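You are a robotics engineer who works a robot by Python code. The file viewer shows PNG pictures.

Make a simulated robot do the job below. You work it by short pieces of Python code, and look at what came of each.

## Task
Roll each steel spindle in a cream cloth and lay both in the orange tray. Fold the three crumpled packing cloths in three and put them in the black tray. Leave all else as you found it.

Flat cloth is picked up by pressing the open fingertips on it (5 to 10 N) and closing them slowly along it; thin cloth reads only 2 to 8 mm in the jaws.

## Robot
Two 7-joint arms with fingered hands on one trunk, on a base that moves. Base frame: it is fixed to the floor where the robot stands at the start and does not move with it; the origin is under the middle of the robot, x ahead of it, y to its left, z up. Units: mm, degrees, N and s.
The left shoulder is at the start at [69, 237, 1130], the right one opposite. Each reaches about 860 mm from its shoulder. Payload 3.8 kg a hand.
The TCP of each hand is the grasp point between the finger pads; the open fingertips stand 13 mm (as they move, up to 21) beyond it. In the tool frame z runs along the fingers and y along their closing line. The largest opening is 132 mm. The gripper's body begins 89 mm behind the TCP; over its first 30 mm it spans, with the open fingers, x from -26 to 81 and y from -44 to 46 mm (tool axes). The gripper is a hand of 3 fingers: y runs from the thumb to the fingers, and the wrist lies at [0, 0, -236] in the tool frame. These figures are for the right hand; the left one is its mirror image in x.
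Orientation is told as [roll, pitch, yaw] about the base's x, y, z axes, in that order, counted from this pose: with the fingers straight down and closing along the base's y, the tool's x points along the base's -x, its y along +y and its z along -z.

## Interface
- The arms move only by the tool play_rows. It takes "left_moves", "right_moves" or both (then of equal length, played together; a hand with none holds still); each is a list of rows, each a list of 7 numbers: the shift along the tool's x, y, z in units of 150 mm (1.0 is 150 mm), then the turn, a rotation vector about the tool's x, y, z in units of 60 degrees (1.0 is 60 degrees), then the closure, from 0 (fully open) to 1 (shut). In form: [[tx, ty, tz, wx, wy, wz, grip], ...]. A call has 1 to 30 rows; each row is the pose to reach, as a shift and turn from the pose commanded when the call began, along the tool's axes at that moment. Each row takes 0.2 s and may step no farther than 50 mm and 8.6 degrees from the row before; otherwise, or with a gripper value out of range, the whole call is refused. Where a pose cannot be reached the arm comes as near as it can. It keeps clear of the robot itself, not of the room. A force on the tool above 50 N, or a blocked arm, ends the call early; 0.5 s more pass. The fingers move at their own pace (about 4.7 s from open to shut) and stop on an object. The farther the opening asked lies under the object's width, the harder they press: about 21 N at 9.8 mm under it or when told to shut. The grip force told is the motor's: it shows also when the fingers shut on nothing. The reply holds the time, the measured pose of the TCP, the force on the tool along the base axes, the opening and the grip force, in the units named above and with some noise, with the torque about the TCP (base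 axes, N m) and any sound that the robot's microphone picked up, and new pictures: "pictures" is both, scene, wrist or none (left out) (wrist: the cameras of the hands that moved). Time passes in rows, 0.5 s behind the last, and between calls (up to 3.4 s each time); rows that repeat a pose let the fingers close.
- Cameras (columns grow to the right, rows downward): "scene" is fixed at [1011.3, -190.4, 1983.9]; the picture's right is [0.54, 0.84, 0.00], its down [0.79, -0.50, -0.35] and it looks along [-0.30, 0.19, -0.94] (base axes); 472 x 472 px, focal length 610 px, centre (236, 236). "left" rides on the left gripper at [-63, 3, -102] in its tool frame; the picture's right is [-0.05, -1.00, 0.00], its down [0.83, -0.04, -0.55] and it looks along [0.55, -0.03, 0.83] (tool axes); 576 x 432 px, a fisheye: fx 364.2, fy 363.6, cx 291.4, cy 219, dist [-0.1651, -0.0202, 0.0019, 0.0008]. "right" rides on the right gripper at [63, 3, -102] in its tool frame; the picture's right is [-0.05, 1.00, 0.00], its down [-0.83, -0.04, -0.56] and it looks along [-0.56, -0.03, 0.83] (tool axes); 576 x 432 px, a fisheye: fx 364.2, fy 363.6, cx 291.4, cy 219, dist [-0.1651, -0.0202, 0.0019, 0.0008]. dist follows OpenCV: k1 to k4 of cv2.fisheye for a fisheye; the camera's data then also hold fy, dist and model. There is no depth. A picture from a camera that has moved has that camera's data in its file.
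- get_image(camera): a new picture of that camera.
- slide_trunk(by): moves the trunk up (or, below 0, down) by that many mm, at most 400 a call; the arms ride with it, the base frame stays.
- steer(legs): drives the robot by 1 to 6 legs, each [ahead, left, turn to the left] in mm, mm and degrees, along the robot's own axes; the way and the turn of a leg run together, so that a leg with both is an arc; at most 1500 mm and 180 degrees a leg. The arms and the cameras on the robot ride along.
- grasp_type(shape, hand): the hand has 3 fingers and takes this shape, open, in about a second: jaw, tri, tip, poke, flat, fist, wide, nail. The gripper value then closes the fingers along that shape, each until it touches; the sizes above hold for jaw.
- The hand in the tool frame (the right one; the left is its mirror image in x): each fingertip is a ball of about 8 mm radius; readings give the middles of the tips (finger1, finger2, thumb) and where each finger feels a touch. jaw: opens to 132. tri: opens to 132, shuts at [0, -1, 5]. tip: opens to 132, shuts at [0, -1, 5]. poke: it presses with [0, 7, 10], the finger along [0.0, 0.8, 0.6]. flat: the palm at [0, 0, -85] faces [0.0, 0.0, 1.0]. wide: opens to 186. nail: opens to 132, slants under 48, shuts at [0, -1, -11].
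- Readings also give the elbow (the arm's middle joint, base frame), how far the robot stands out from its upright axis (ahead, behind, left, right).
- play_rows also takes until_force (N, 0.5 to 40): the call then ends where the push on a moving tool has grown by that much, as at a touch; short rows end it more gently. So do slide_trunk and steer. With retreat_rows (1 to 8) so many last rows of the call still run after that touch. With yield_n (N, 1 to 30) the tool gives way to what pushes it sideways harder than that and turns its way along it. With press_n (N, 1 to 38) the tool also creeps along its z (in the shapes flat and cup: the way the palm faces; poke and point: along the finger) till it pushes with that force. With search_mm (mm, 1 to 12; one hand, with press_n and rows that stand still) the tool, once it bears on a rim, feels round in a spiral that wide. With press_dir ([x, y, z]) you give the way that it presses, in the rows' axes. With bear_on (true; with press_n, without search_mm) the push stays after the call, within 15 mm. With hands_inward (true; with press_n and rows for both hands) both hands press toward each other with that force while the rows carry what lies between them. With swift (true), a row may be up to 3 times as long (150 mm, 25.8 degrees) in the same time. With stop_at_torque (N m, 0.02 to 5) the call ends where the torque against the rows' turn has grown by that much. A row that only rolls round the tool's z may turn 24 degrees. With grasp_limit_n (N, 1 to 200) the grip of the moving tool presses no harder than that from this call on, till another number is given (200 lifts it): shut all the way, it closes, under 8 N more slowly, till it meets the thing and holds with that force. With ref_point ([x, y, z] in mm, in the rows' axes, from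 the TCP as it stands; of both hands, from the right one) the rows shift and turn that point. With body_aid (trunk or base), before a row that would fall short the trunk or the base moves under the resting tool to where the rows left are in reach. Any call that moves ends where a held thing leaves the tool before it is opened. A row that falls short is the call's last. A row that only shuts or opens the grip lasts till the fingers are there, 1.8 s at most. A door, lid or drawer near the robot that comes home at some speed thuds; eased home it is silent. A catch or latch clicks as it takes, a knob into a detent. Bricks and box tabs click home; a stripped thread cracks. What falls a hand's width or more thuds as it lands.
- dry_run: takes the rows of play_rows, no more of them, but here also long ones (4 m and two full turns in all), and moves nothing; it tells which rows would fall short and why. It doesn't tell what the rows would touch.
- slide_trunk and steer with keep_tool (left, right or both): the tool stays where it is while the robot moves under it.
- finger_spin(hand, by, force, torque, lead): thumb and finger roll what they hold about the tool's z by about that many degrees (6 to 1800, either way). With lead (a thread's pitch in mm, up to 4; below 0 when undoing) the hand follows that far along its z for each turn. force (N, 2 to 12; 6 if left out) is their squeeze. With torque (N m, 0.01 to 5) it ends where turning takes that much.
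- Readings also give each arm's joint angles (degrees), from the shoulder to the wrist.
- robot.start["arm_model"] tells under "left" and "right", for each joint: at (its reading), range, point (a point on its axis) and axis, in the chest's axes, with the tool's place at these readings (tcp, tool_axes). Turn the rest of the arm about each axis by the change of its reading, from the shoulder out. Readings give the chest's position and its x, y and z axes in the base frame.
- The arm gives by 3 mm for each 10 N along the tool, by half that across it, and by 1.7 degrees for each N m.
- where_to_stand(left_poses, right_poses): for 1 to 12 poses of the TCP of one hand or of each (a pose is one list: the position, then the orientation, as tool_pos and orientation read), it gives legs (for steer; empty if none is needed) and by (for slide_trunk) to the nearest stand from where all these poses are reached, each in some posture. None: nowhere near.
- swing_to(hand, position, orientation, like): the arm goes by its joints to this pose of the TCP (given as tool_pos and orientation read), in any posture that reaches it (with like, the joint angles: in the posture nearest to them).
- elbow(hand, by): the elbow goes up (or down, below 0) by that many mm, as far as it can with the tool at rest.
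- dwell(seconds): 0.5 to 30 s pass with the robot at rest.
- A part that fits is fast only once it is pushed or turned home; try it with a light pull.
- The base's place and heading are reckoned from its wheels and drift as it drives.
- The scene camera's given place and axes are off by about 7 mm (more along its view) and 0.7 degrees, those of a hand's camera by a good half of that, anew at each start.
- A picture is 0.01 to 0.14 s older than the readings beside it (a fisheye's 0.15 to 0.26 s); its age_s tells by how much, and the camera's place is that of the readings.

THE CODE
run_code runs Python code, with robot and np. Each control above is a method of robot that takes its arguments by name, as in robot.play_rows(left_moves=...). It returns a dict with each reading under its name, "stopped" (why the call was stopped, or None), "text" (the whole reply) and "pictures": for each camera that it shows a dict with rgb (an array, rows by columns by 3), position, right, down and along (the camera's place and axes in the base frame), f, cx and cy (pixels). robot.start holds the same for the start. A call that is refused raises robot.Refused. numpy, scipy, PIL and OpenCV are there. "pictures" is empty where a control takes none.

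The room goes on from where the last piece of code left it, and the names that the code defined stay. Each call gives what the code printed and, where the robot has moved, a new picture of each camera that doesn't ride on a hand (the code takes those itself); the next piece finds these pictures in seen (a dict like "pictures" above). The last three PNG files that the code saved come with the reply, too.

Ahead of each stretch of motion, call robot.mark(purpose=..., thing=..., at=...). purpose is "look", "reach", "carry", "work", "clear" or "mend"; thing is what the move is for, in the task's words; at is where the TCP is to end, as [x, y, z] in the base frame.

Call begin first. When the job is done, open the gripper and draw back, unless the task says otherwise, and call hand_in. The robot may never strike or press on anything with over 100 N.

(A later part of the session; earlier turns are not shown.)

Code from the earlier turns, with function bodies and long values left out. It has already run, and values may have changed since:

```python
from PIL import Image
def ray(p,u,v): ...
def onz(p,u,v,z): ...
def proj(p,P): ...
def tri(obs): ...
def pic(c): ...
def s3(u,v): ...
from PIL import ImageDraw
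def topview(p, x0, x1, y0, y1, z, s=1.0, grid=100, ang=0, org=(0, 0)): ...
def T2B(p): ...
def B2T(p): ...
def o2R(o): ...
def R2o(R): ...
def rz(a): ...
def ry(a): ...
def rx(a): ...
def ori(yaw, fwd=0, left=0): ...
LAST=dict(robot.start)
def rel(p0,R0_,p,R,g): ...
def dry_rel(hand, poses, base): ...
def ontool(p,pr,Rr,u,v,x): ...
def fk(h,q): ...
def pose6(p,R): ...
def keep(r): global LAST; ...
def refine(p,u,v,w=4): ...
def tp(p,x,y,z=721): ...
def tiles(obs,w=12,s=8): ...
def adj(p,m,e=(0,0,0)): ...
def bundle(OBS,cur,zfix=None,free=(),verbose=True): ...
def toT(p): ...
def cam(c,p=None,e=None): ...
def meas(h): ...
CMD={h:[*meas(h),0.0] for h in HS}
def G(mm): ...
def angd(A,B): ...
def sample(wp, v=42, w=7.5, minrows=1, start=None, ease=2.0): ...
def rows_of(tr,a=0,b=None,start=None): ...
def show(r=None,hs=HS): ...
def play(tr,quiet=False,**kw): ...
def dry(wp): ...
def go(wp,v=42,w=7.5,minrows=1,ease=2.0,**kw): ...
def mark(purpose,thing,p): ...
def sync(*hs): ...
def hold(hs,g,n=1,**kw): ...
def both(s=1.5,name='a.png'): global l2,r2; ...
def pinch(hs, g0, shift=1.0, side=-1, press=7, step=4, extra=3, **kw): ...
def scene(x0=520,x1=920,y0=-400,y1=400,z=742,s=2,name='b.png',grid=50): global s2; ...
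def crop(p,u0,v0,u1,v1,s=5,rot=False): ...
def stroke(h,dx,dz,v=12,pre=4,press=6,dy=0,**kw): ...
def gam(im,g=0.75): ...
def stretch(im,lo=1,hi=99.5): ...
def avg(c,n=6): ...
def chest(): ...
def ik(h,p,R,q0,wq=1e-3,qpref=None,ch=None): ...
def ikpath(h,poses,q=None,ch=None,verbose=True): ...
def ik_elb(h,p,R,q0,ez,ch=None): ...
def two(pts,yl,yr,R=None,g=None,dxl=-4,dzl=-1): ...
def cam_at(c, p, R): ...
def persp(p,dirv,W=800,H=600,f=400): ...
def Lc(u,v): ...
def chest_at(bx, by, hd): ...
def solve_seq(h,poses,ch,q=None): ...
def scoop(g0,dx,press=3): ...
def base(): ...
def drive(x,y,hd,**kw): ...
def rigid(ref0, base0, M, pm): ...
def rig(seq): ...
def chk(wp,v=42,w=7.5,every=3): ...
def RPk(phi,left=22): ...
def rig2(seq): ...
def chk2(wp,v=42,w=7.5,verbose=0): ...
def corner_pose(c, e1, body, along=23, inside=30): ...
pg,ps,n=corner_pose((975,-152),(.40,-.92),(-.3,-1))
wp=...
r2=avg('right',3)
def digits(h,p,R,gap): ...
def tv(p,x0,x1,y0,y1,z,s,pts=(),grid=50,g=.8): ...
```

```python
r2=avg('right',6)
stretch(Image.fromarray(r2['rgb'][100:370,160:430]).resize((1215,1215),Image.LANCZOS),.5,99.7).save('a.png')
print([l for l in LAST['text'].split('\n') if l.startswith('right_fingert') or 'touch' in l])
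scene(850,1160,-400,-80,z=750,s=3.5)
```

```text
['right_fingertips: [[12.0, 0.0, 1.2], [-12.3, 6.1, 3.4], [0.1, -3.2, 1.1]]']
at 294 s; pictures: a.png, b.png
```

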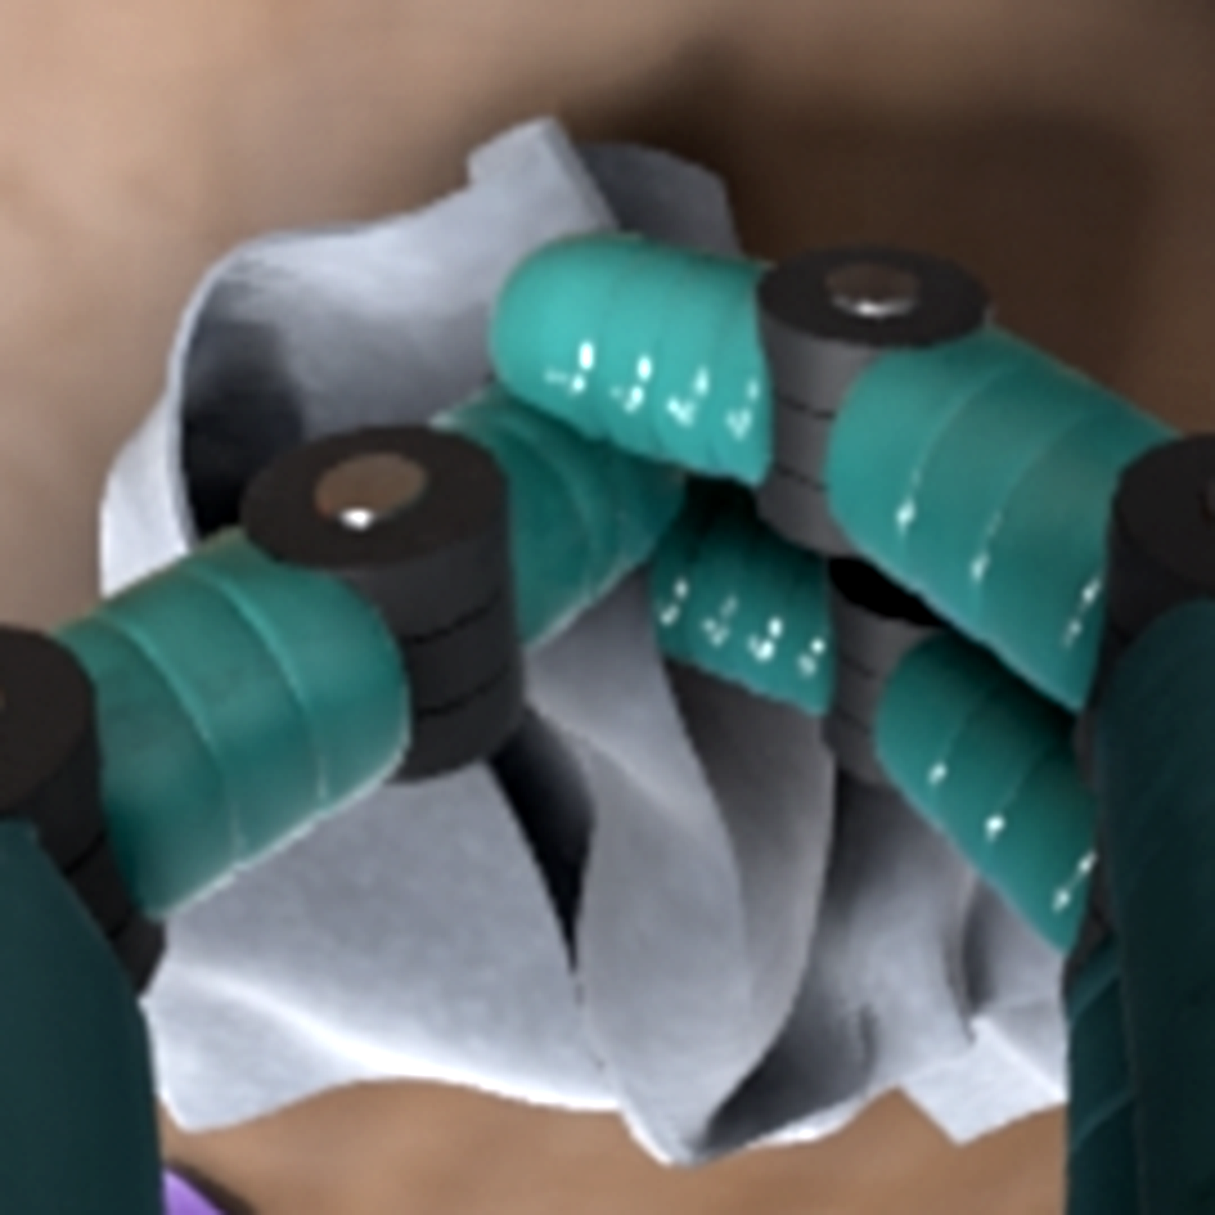

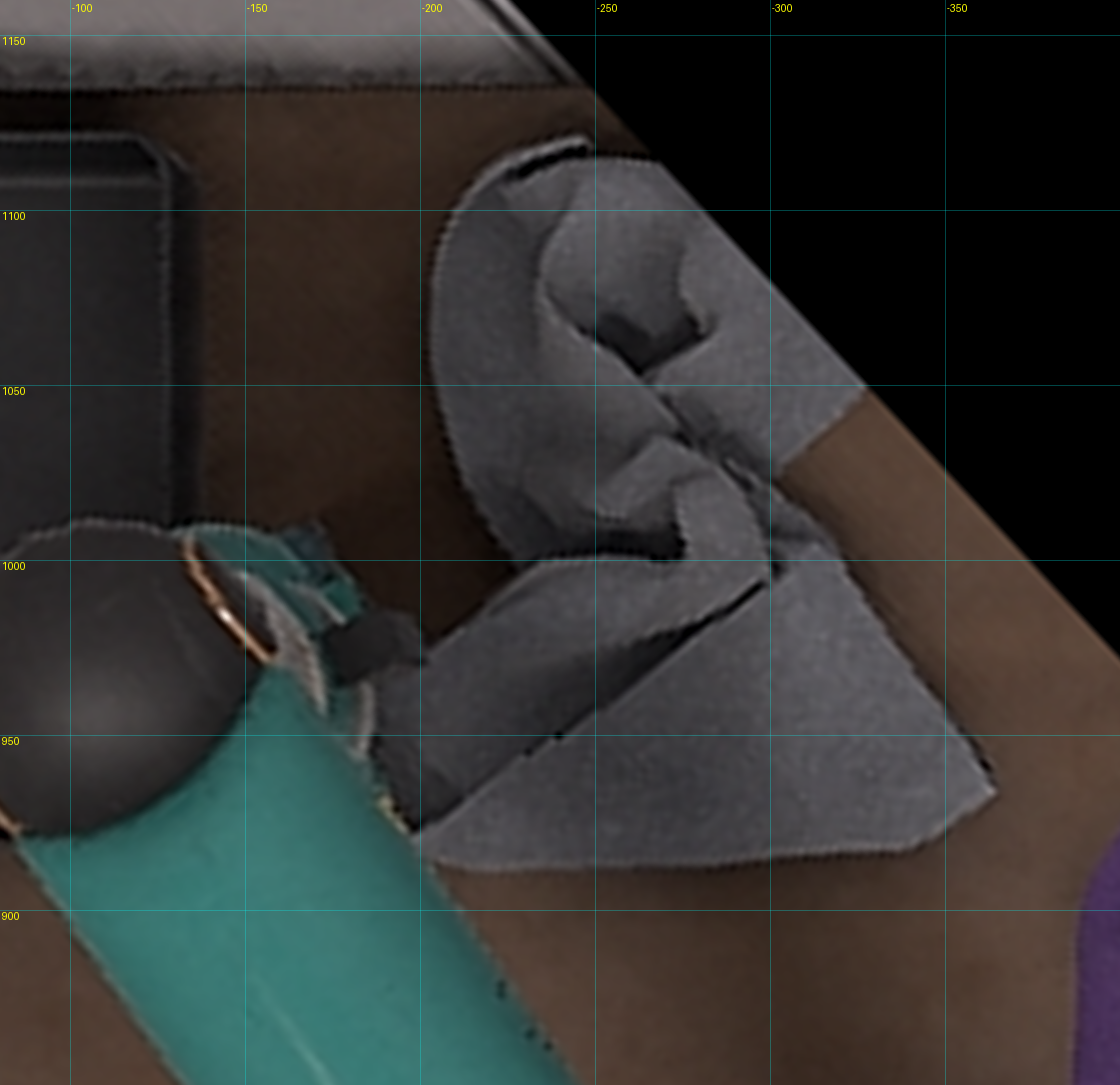

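```python
wp={'right':[((935,-200,930),ori(-62,8),None),((890,-190,1060),ori(-40,20),None),((850,-140,1150),ori(-10,28),None)]}
go(wp,v=[22,28,28],ease=3)
both()
```

```text
t 298.1 stopped: None
 right: p [ 850.1 -139.9 1146.1] cmd err [ 0.1  0.1 -3.9] 0.1deg F [ 0.   0.1 -1.2] gap 1.4 grip 21.1 elbow [ 649. -401. 1240.] q [118.2, 65.9, -55.4, 109.0, 88.5, -101.6, -11.5]
 > right joints allow a turn about the tool's z of: [180.0, -160.0]
at 298 s; pictures: scene, a.png
```

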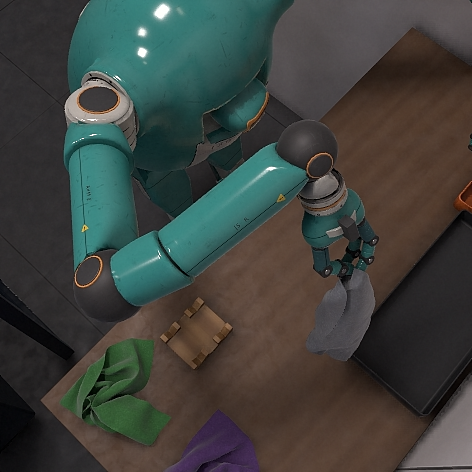

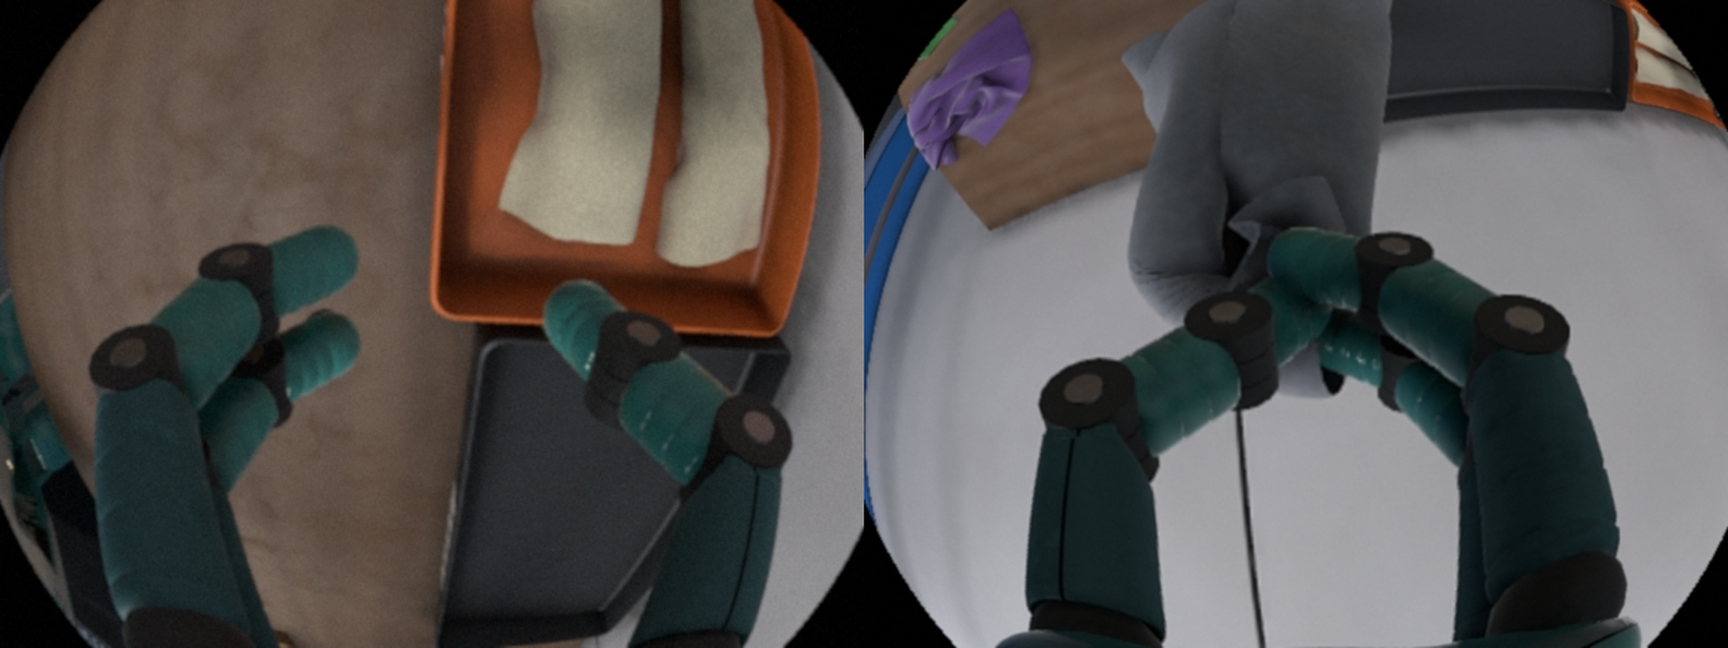

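```python
S=avg('scene',6)
stretch(Image.fromarray(S['rgb'][235:385,270:420]).resize((1050,1050),Image.LANCZOS),.5,99.7).save('a.png')
for z in (1146,1000,900,800,740): print(z,proj(S,np.array([[855,-140,z]])).round(1), ((proj(S,np.array([[855,-140,z]]))-[270,235])*7).round(0))
```

```text
1146 [[346.9 270.2]] [[538. 246.]]
1000 [[332.8 297.2]] [[440. 436.]]
900 [[325.2 311.9]] [[386. 539.]]
800 [[318.7 324.3]] [[341. 625.]]
740 [[315.3 330.9]] [[317. 671.]]
at 301 s; pictures: a.png
```

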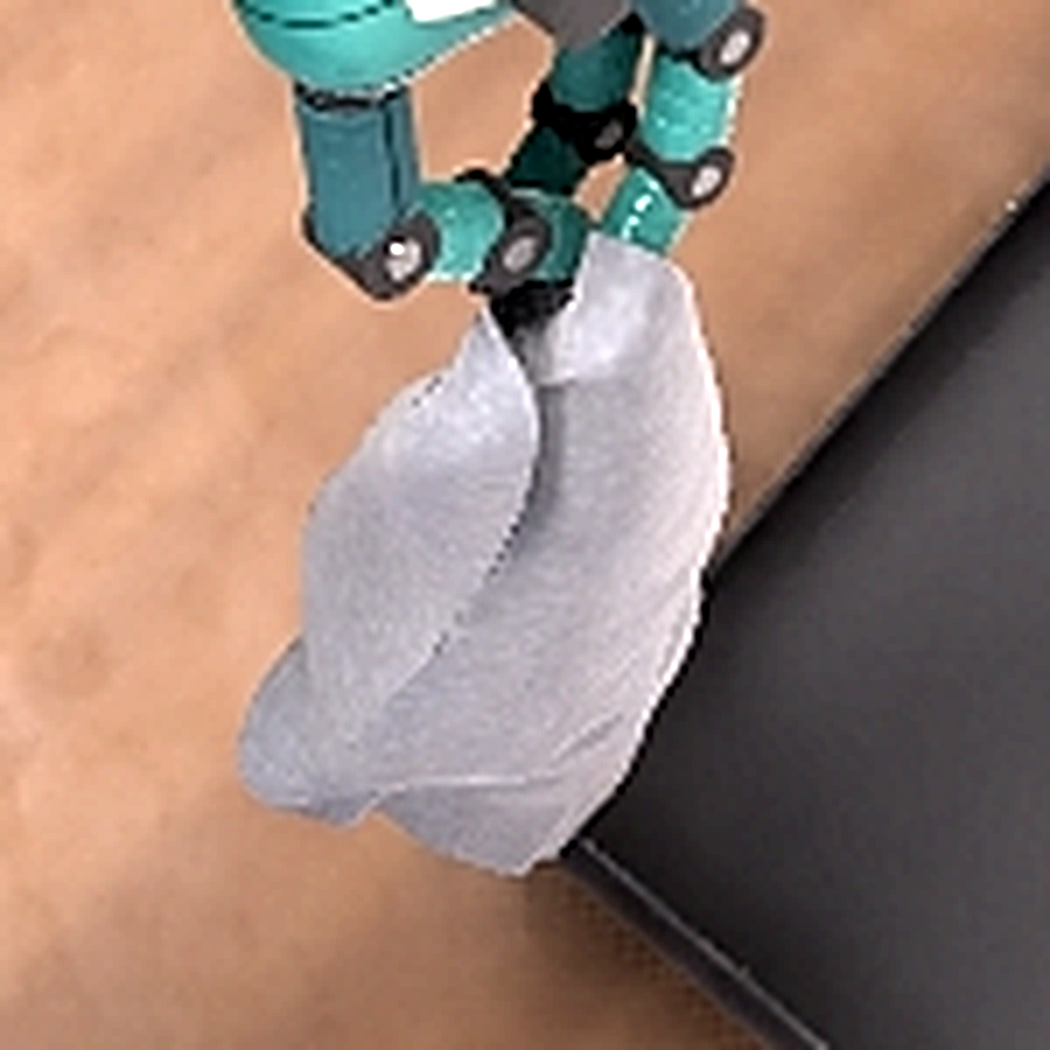

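```python
wp={'right':[((800,-40,1200),ori(30,32),None),((760,170,1205),ori(90,32,3),None)]}
o=chk2(wp,v=30)
go(wp,v=30,ease=3)
both()
S=avg('scene',4)
stretch(Image.fromarray(S['rgb'][60:330,200:470]).resize((1080,1080),Image.LANCZOS),.5,99.7).save('b.png')
```

```text
right 15 rows; maxerr 0.0 at 13 margins [26. 42. 85. 35. 73.  7. 84.] elbow min [ 650. -394. 1246.] max [ 679. -126. 1318.] q end [ 144.   19.  -62.   80.   87. -105.  -88.]
t 304.5 stopped: None
 right: p [ 760.5  170.3 1201. ] cmd err [ 0.5  0.3 -4. ] 0.3deg F [-0.4  0.2 -0.9] gap 1.4 grip 21.8 elbow [ 649. -131. 1333.] q [146.8, 20.9, -67.1, 80.5, 91.5, -100.1, -87.7]
 > right joints allow a turn about the tool's z of: [260.0, -80.0]
at 305 s; pictures: scene, a.png, b.png
```

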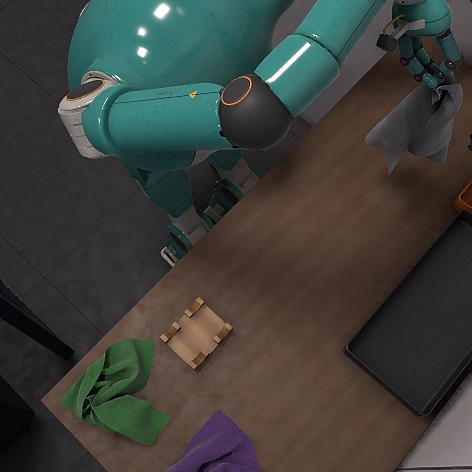

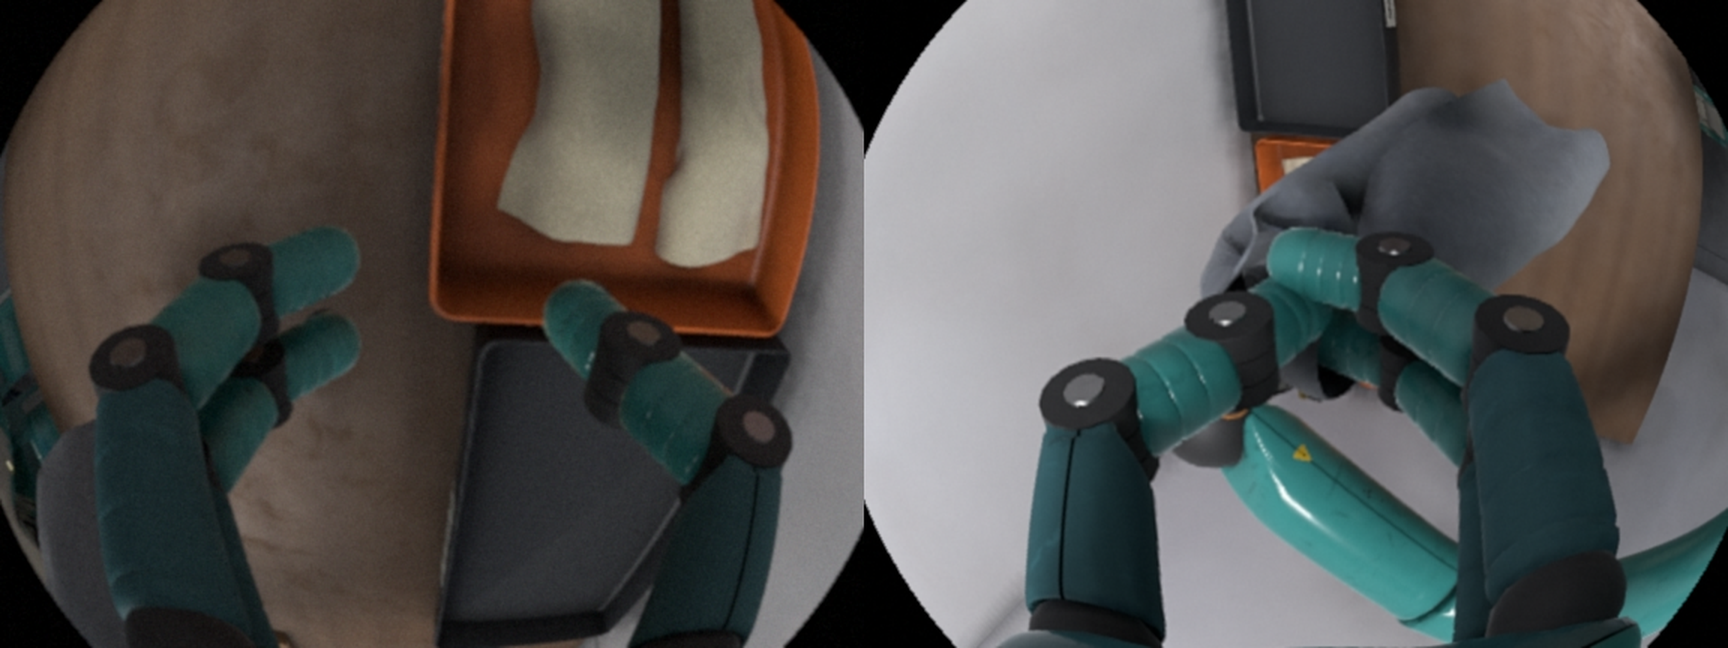

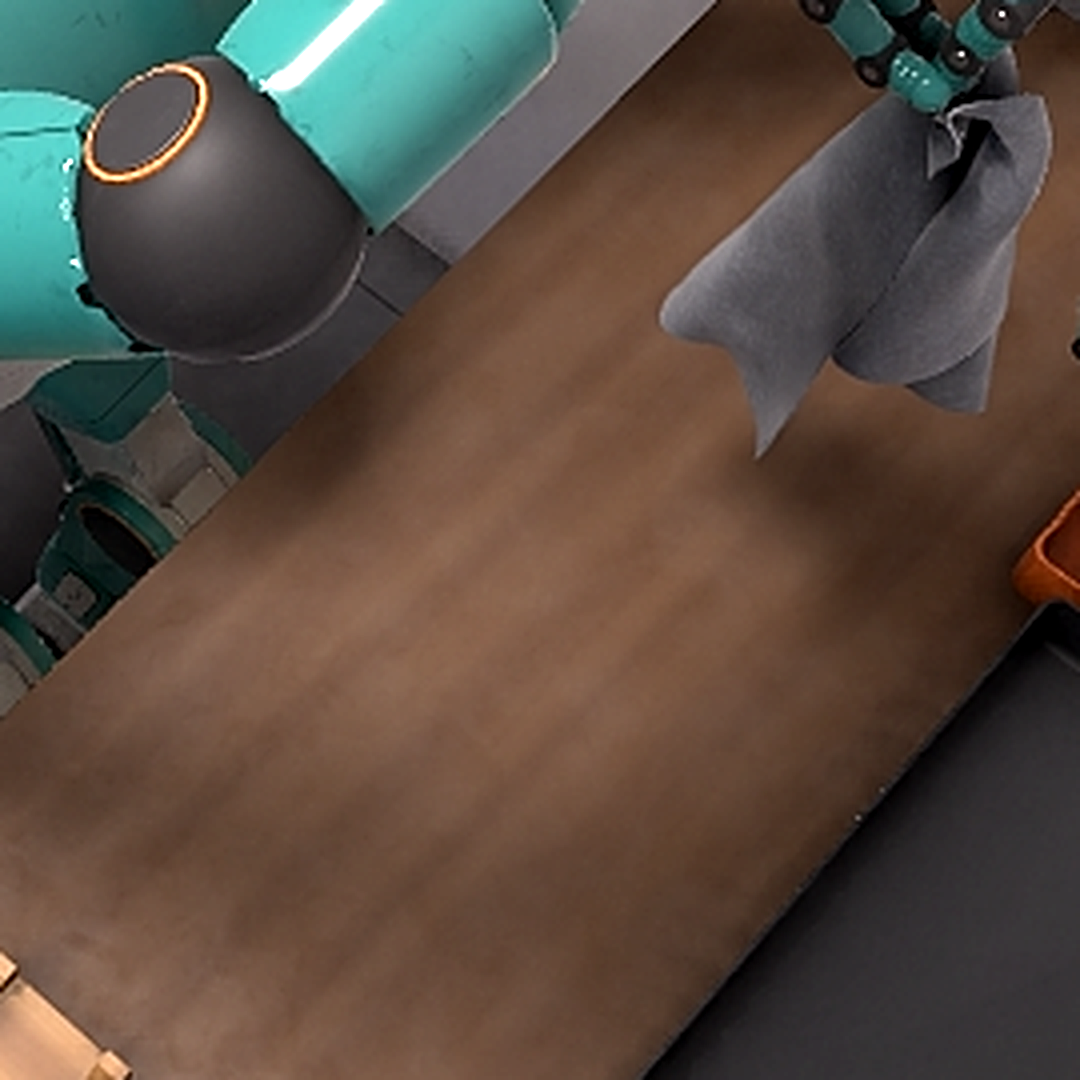

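```python
r2=avg('right',4);S=avg('scene',6)
stretch(Image.fromarray(r2['rgb'][20:300,200:520]).resize((1280,1120),Image.LANCZOS),.5,90).save('a.png')
stretch(Image.fromarray(S['rgb'][60:190,350:472]).resize((1098,1170),Image.LANCZOS),.5,97).save('b.png')
print(tri([(S,390,174.3),(r2,427,53)]))
```

```text
(array([771.9, 155.5, 909.4]), [0.2, 0.2])
at 308 s; pictures: a.png, b.png
```

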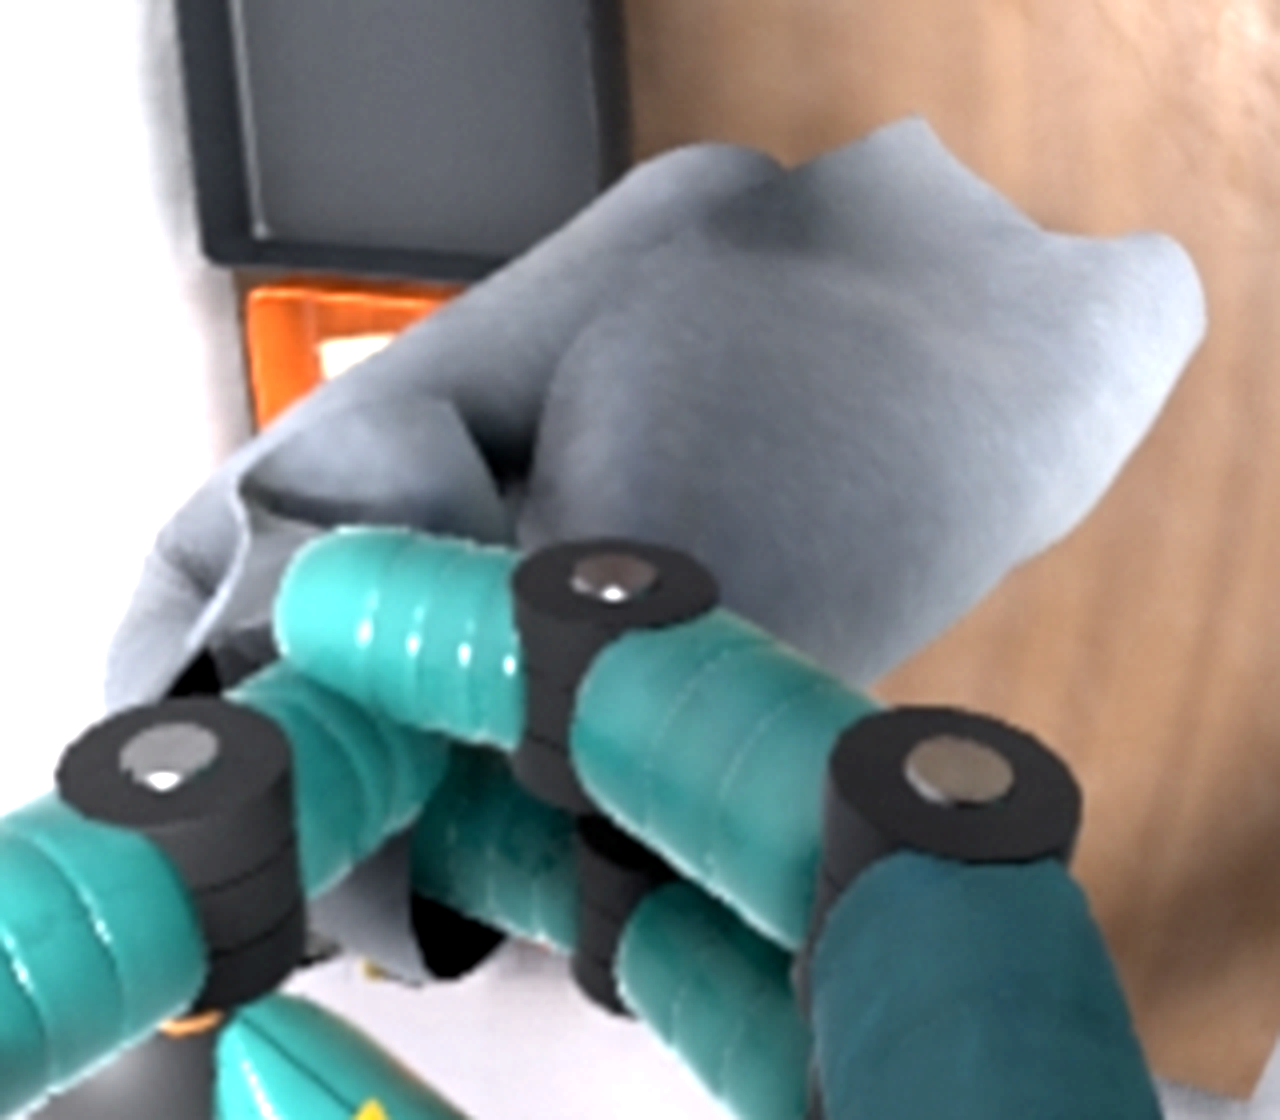

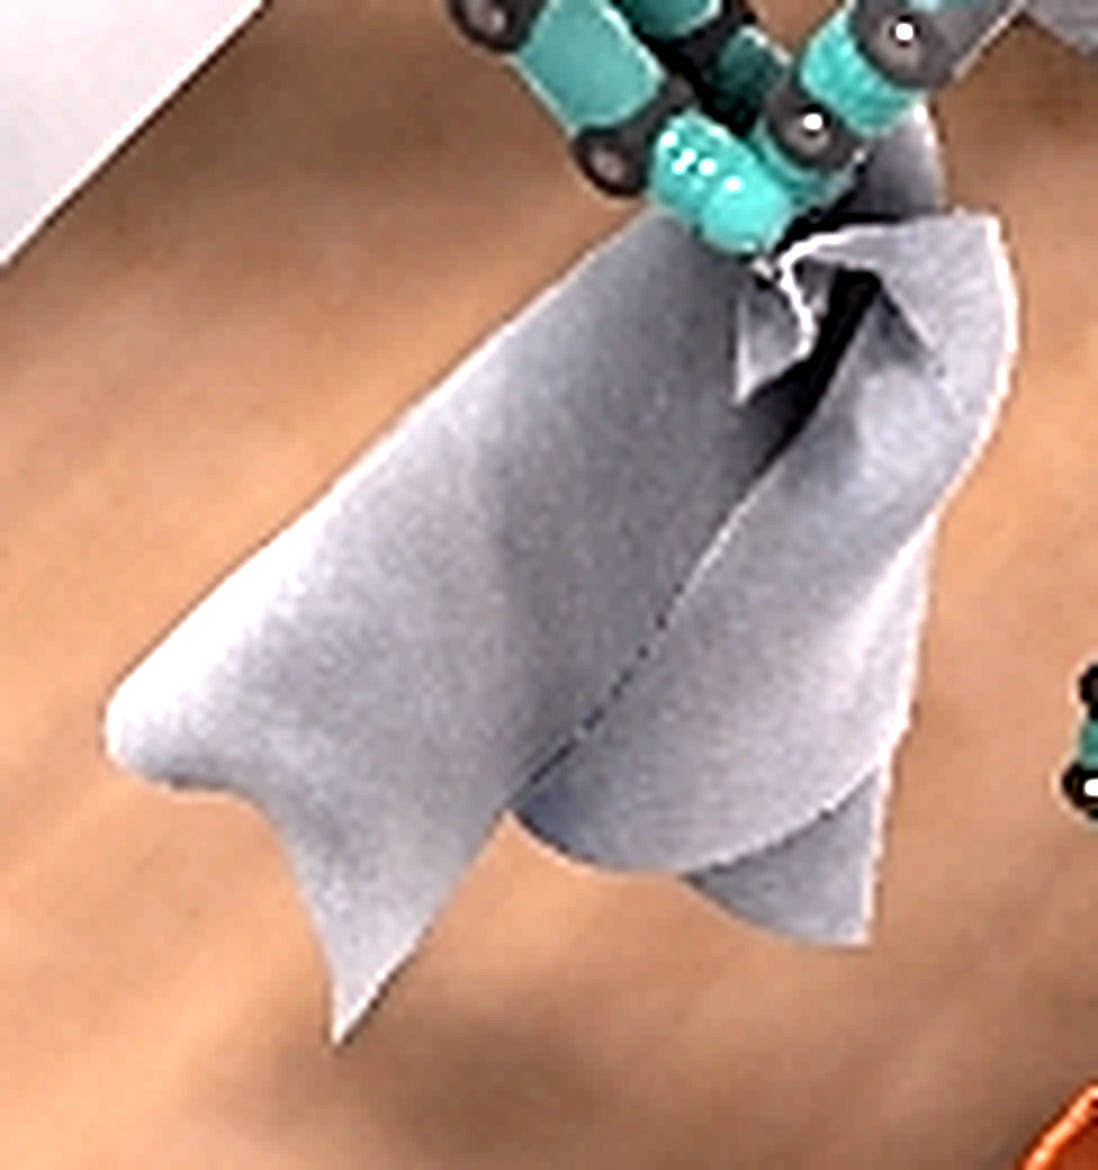

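```python
mark('work','gray packing cloth (spread it)',(740,-90,785))
wp={'right':[((755,175,1045),ori(90,15,5),None),((745,60,890),ori(90,5,15),None),((740,-90,785),ori(90,0,20),None)]}
o=chk2(wp,v=30)
go(wp,v=[32,26,26],ease=3)
both()
scene(540,940,-200,350,z=745,s=2.6)
```

```text
right 19 rows; maxerr 0.0 at 17 margins [25. 42. 67. 24. 72. 16. 64.] elbow min [ 637. -439. 1090.] max [ 724. -132. 1327.] q end [  85.   65.  -80.  120.   82.  -56. -108.]
t 313.0 stopped: None
 right: p [739.5 -90.5 781.3] cmd err [-0.5 -0.5 -3.7] 0.3deg F [-0.4  0.1  0.6] gap 0.0 grip 21.0 elbow [ 638. -437. 1091.] q [85.5, 65.1, -80.8, 119.6, 81.5, -55.4, -107.6]
 > right joints allow a turn about the tool's z of: [280.0, -60.0]
at 313 s; pictures: scene, a.png, b.png
```

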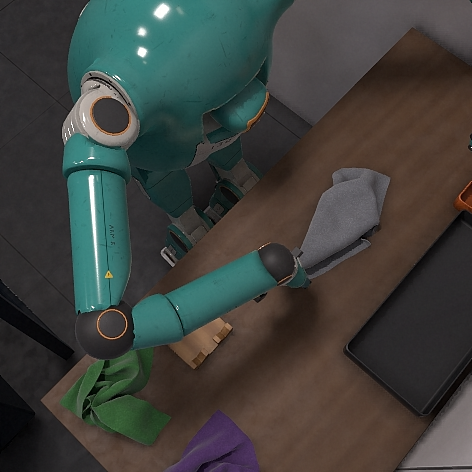

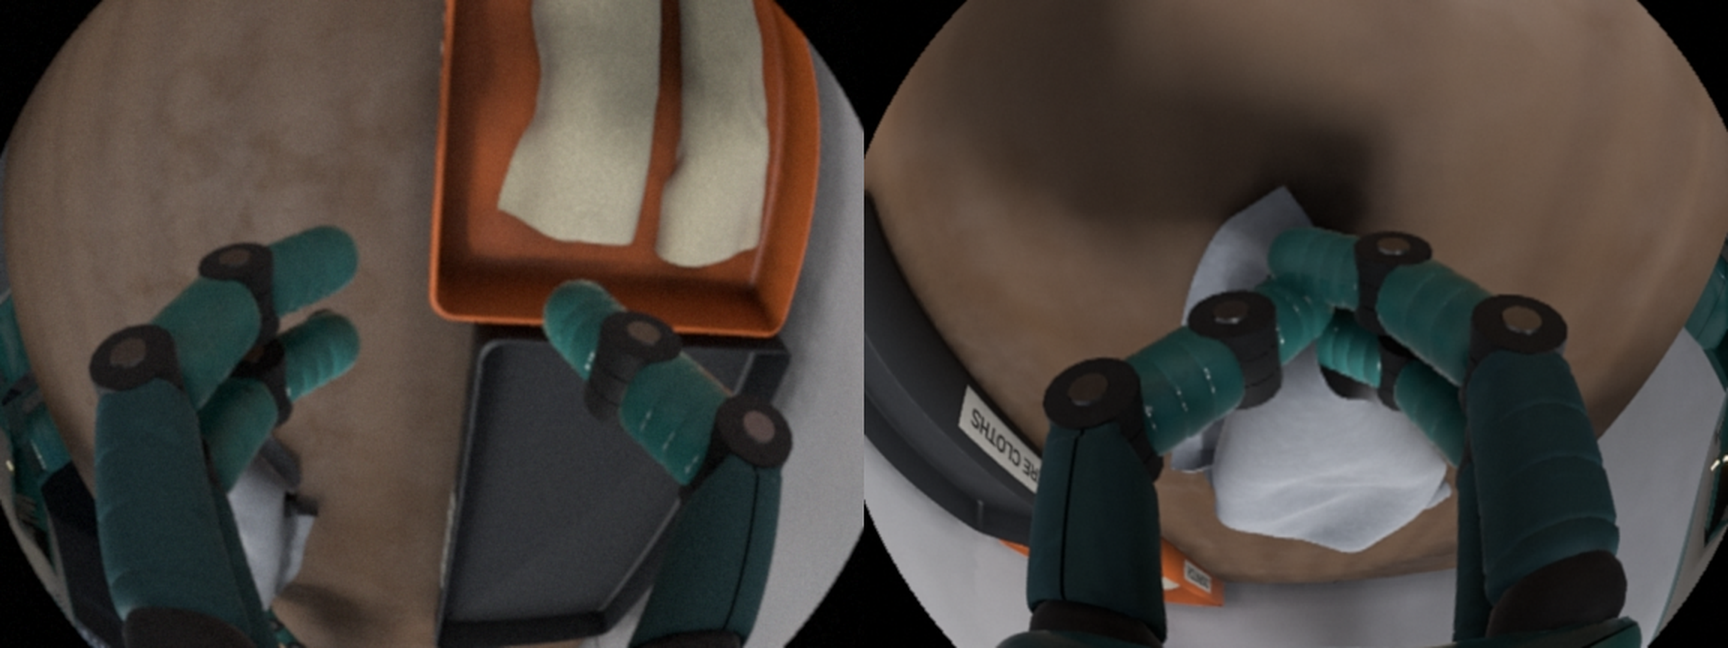

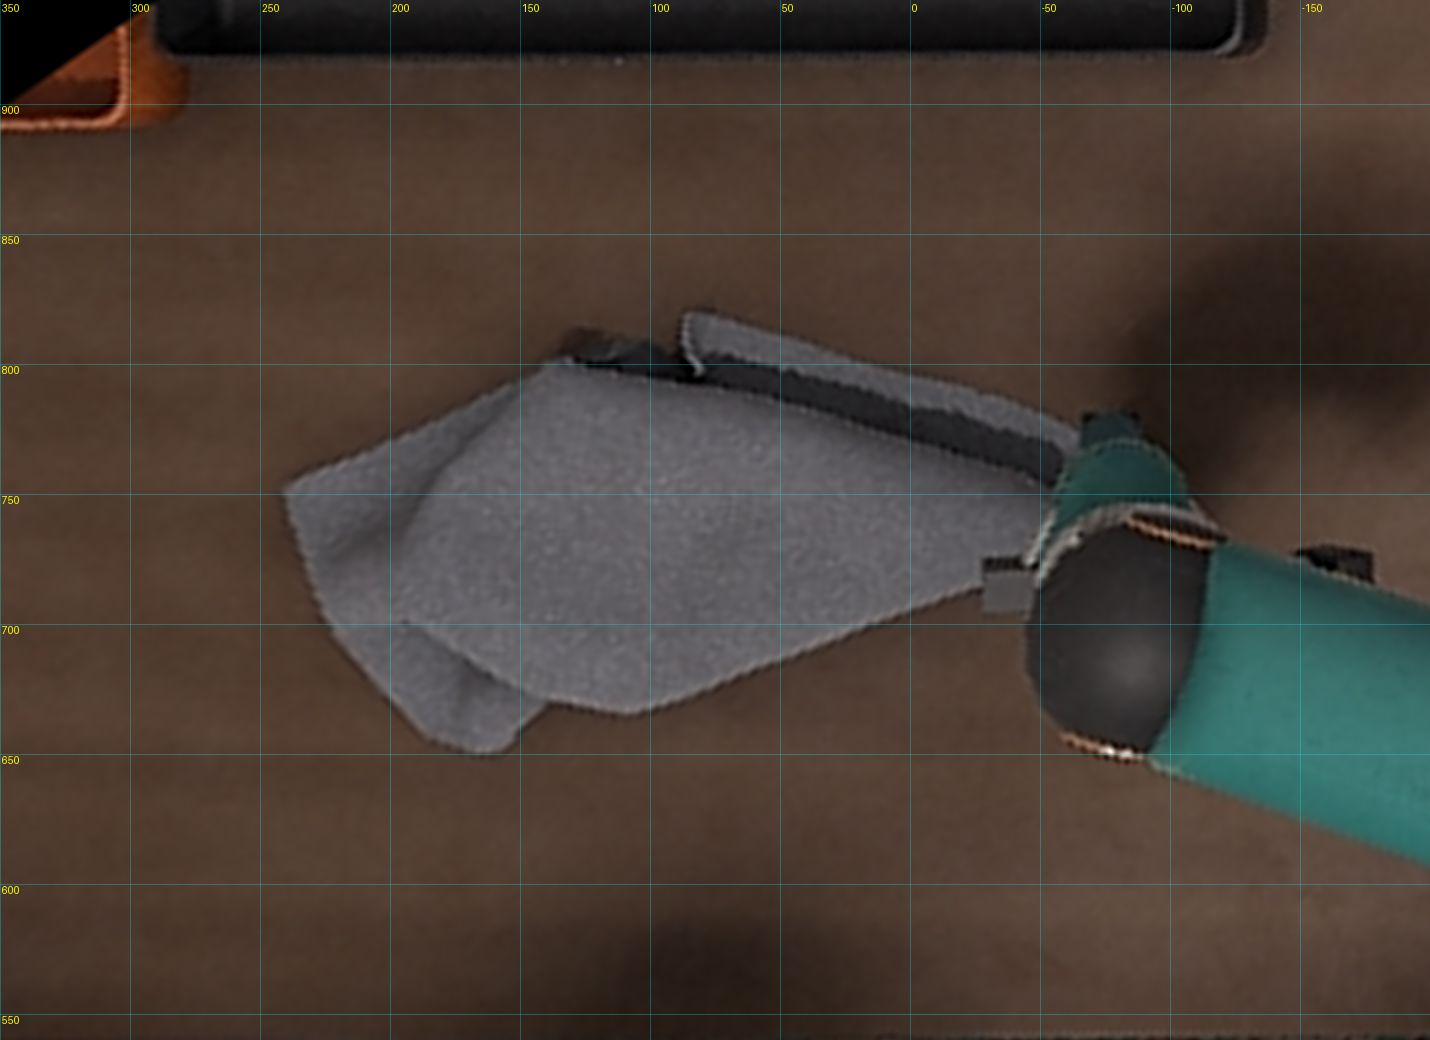

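```python
mark('reach','gray packing cloth (second corner)',(790,130,756))
go({'left':[((790,190,880),ori(90),None)]})
l2=avg('left',4);r2=avg('right',4);S=avg('scene',6)
gam(Image.fromarray(l2['rgb']).resize((1440,1080),Image.LANCZOS),.7).save('a.png')
ims=[np.array(stretch(topview(p,620,860,-130,280,748,s=3.4,grid=0),0.5,99.5)) for p in (S,l2)]
Image.fromarray(np.vstack(ims)).save('b.png')
```

```text
t 314.6 stopped: None
 left: p [790.3 189.7 879.4] cmd err [ 0.3 -0.3 -0.6] 0.4deg F [ 0.2 -0.1 -0.1] gap 42.3 grip 0.0 elbow [ 657.  458. 1091.] q [84.0, 63.1, -56.2, 114.3, -94.8, 94.9, 69.6]
 > left joints allow a turn about the tool's z of: [240.0, -100.0]
at 315 s; pictures: scene, a.png, b.png
```

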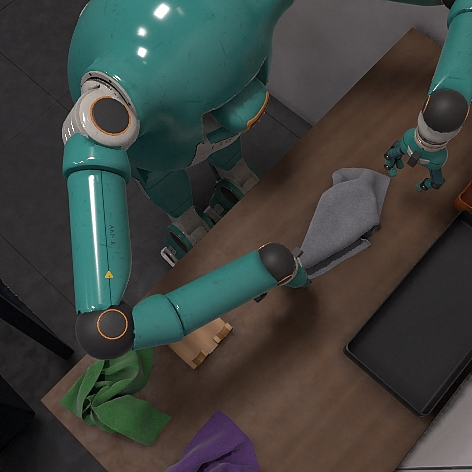

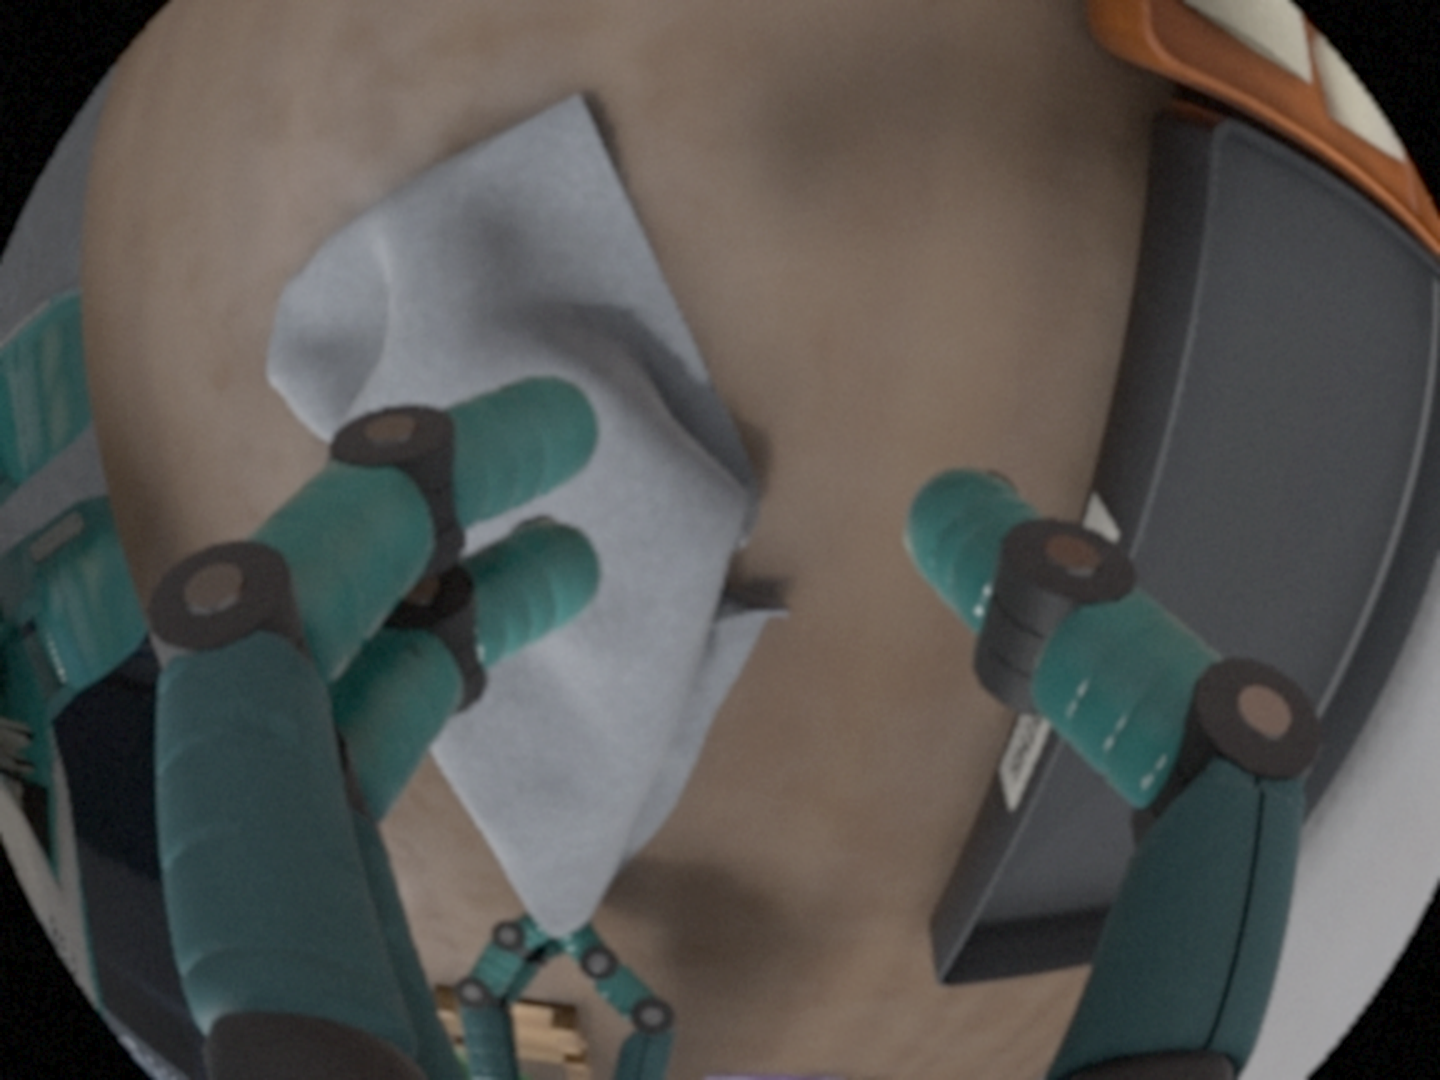

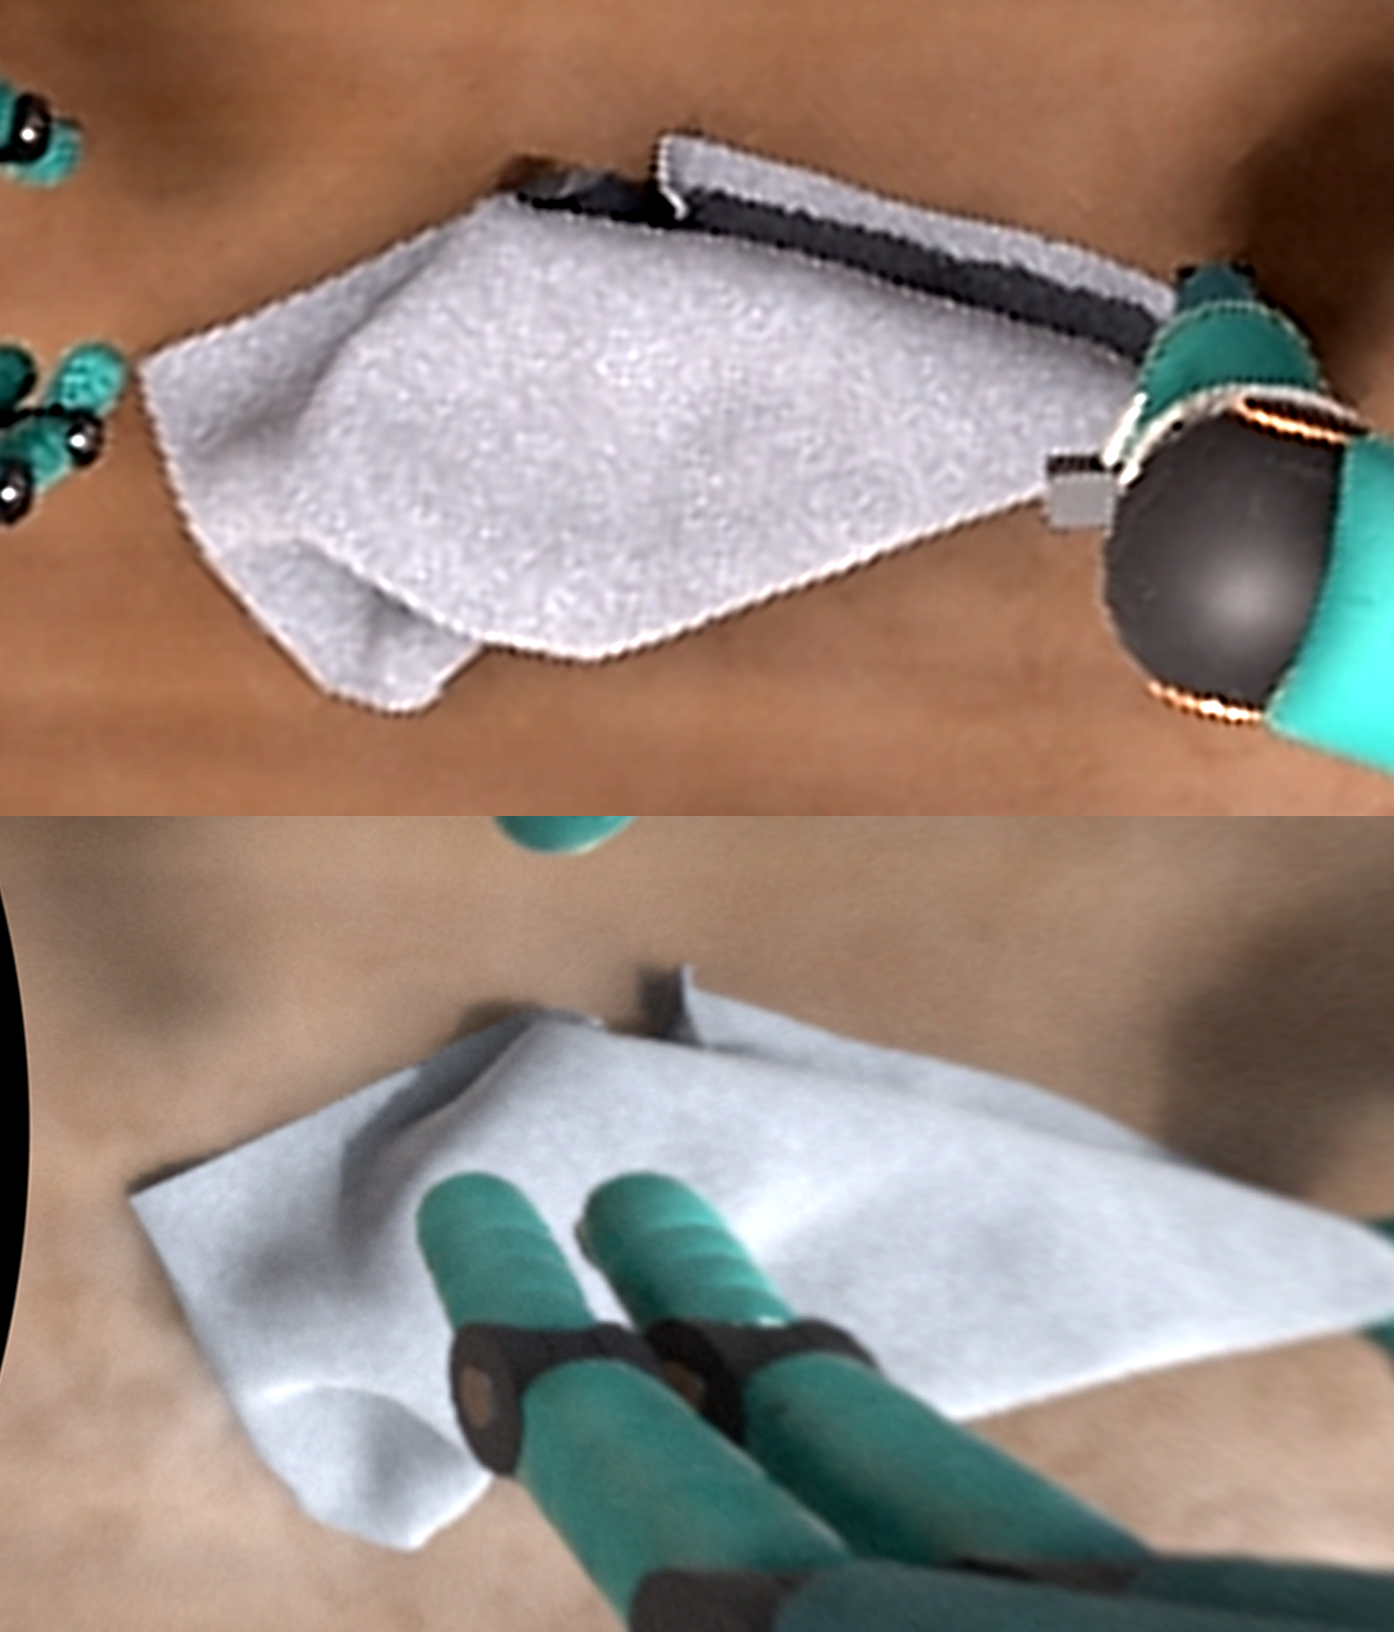

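```python
lprev=l2
go({'left':[((812,72,812),ori(76),G(30))]},v=25)
l2=avg('left',6)
gam(Image.fromarray(l2['rgb']).resize((1440,1080),Image.LANCZOS),.7).save('a.png')
tv(l2,740,860,0,160,745,8,digits('left',[808,62,752],CMD['left'][1],28),g=.7).save('b.png')
```

```text
t 316.5 stopped: None
 left: p [812.4  71.3 811.2] cmd err [ 0.4 -0.7 -0.8] 0.2deg F [ 0.1 -0.1 -0.1] gap 29.4 grip 0.2 elbow [ 707.  352. 1045.] q [87.1, 41.0, -64.9, 98.5, -104.6, 91.9, 60.7]
 > left joints allow a turn about the tool's z of: [230.0, -120.0]
at 316 s; pictures: scene, a.png, b.png
```

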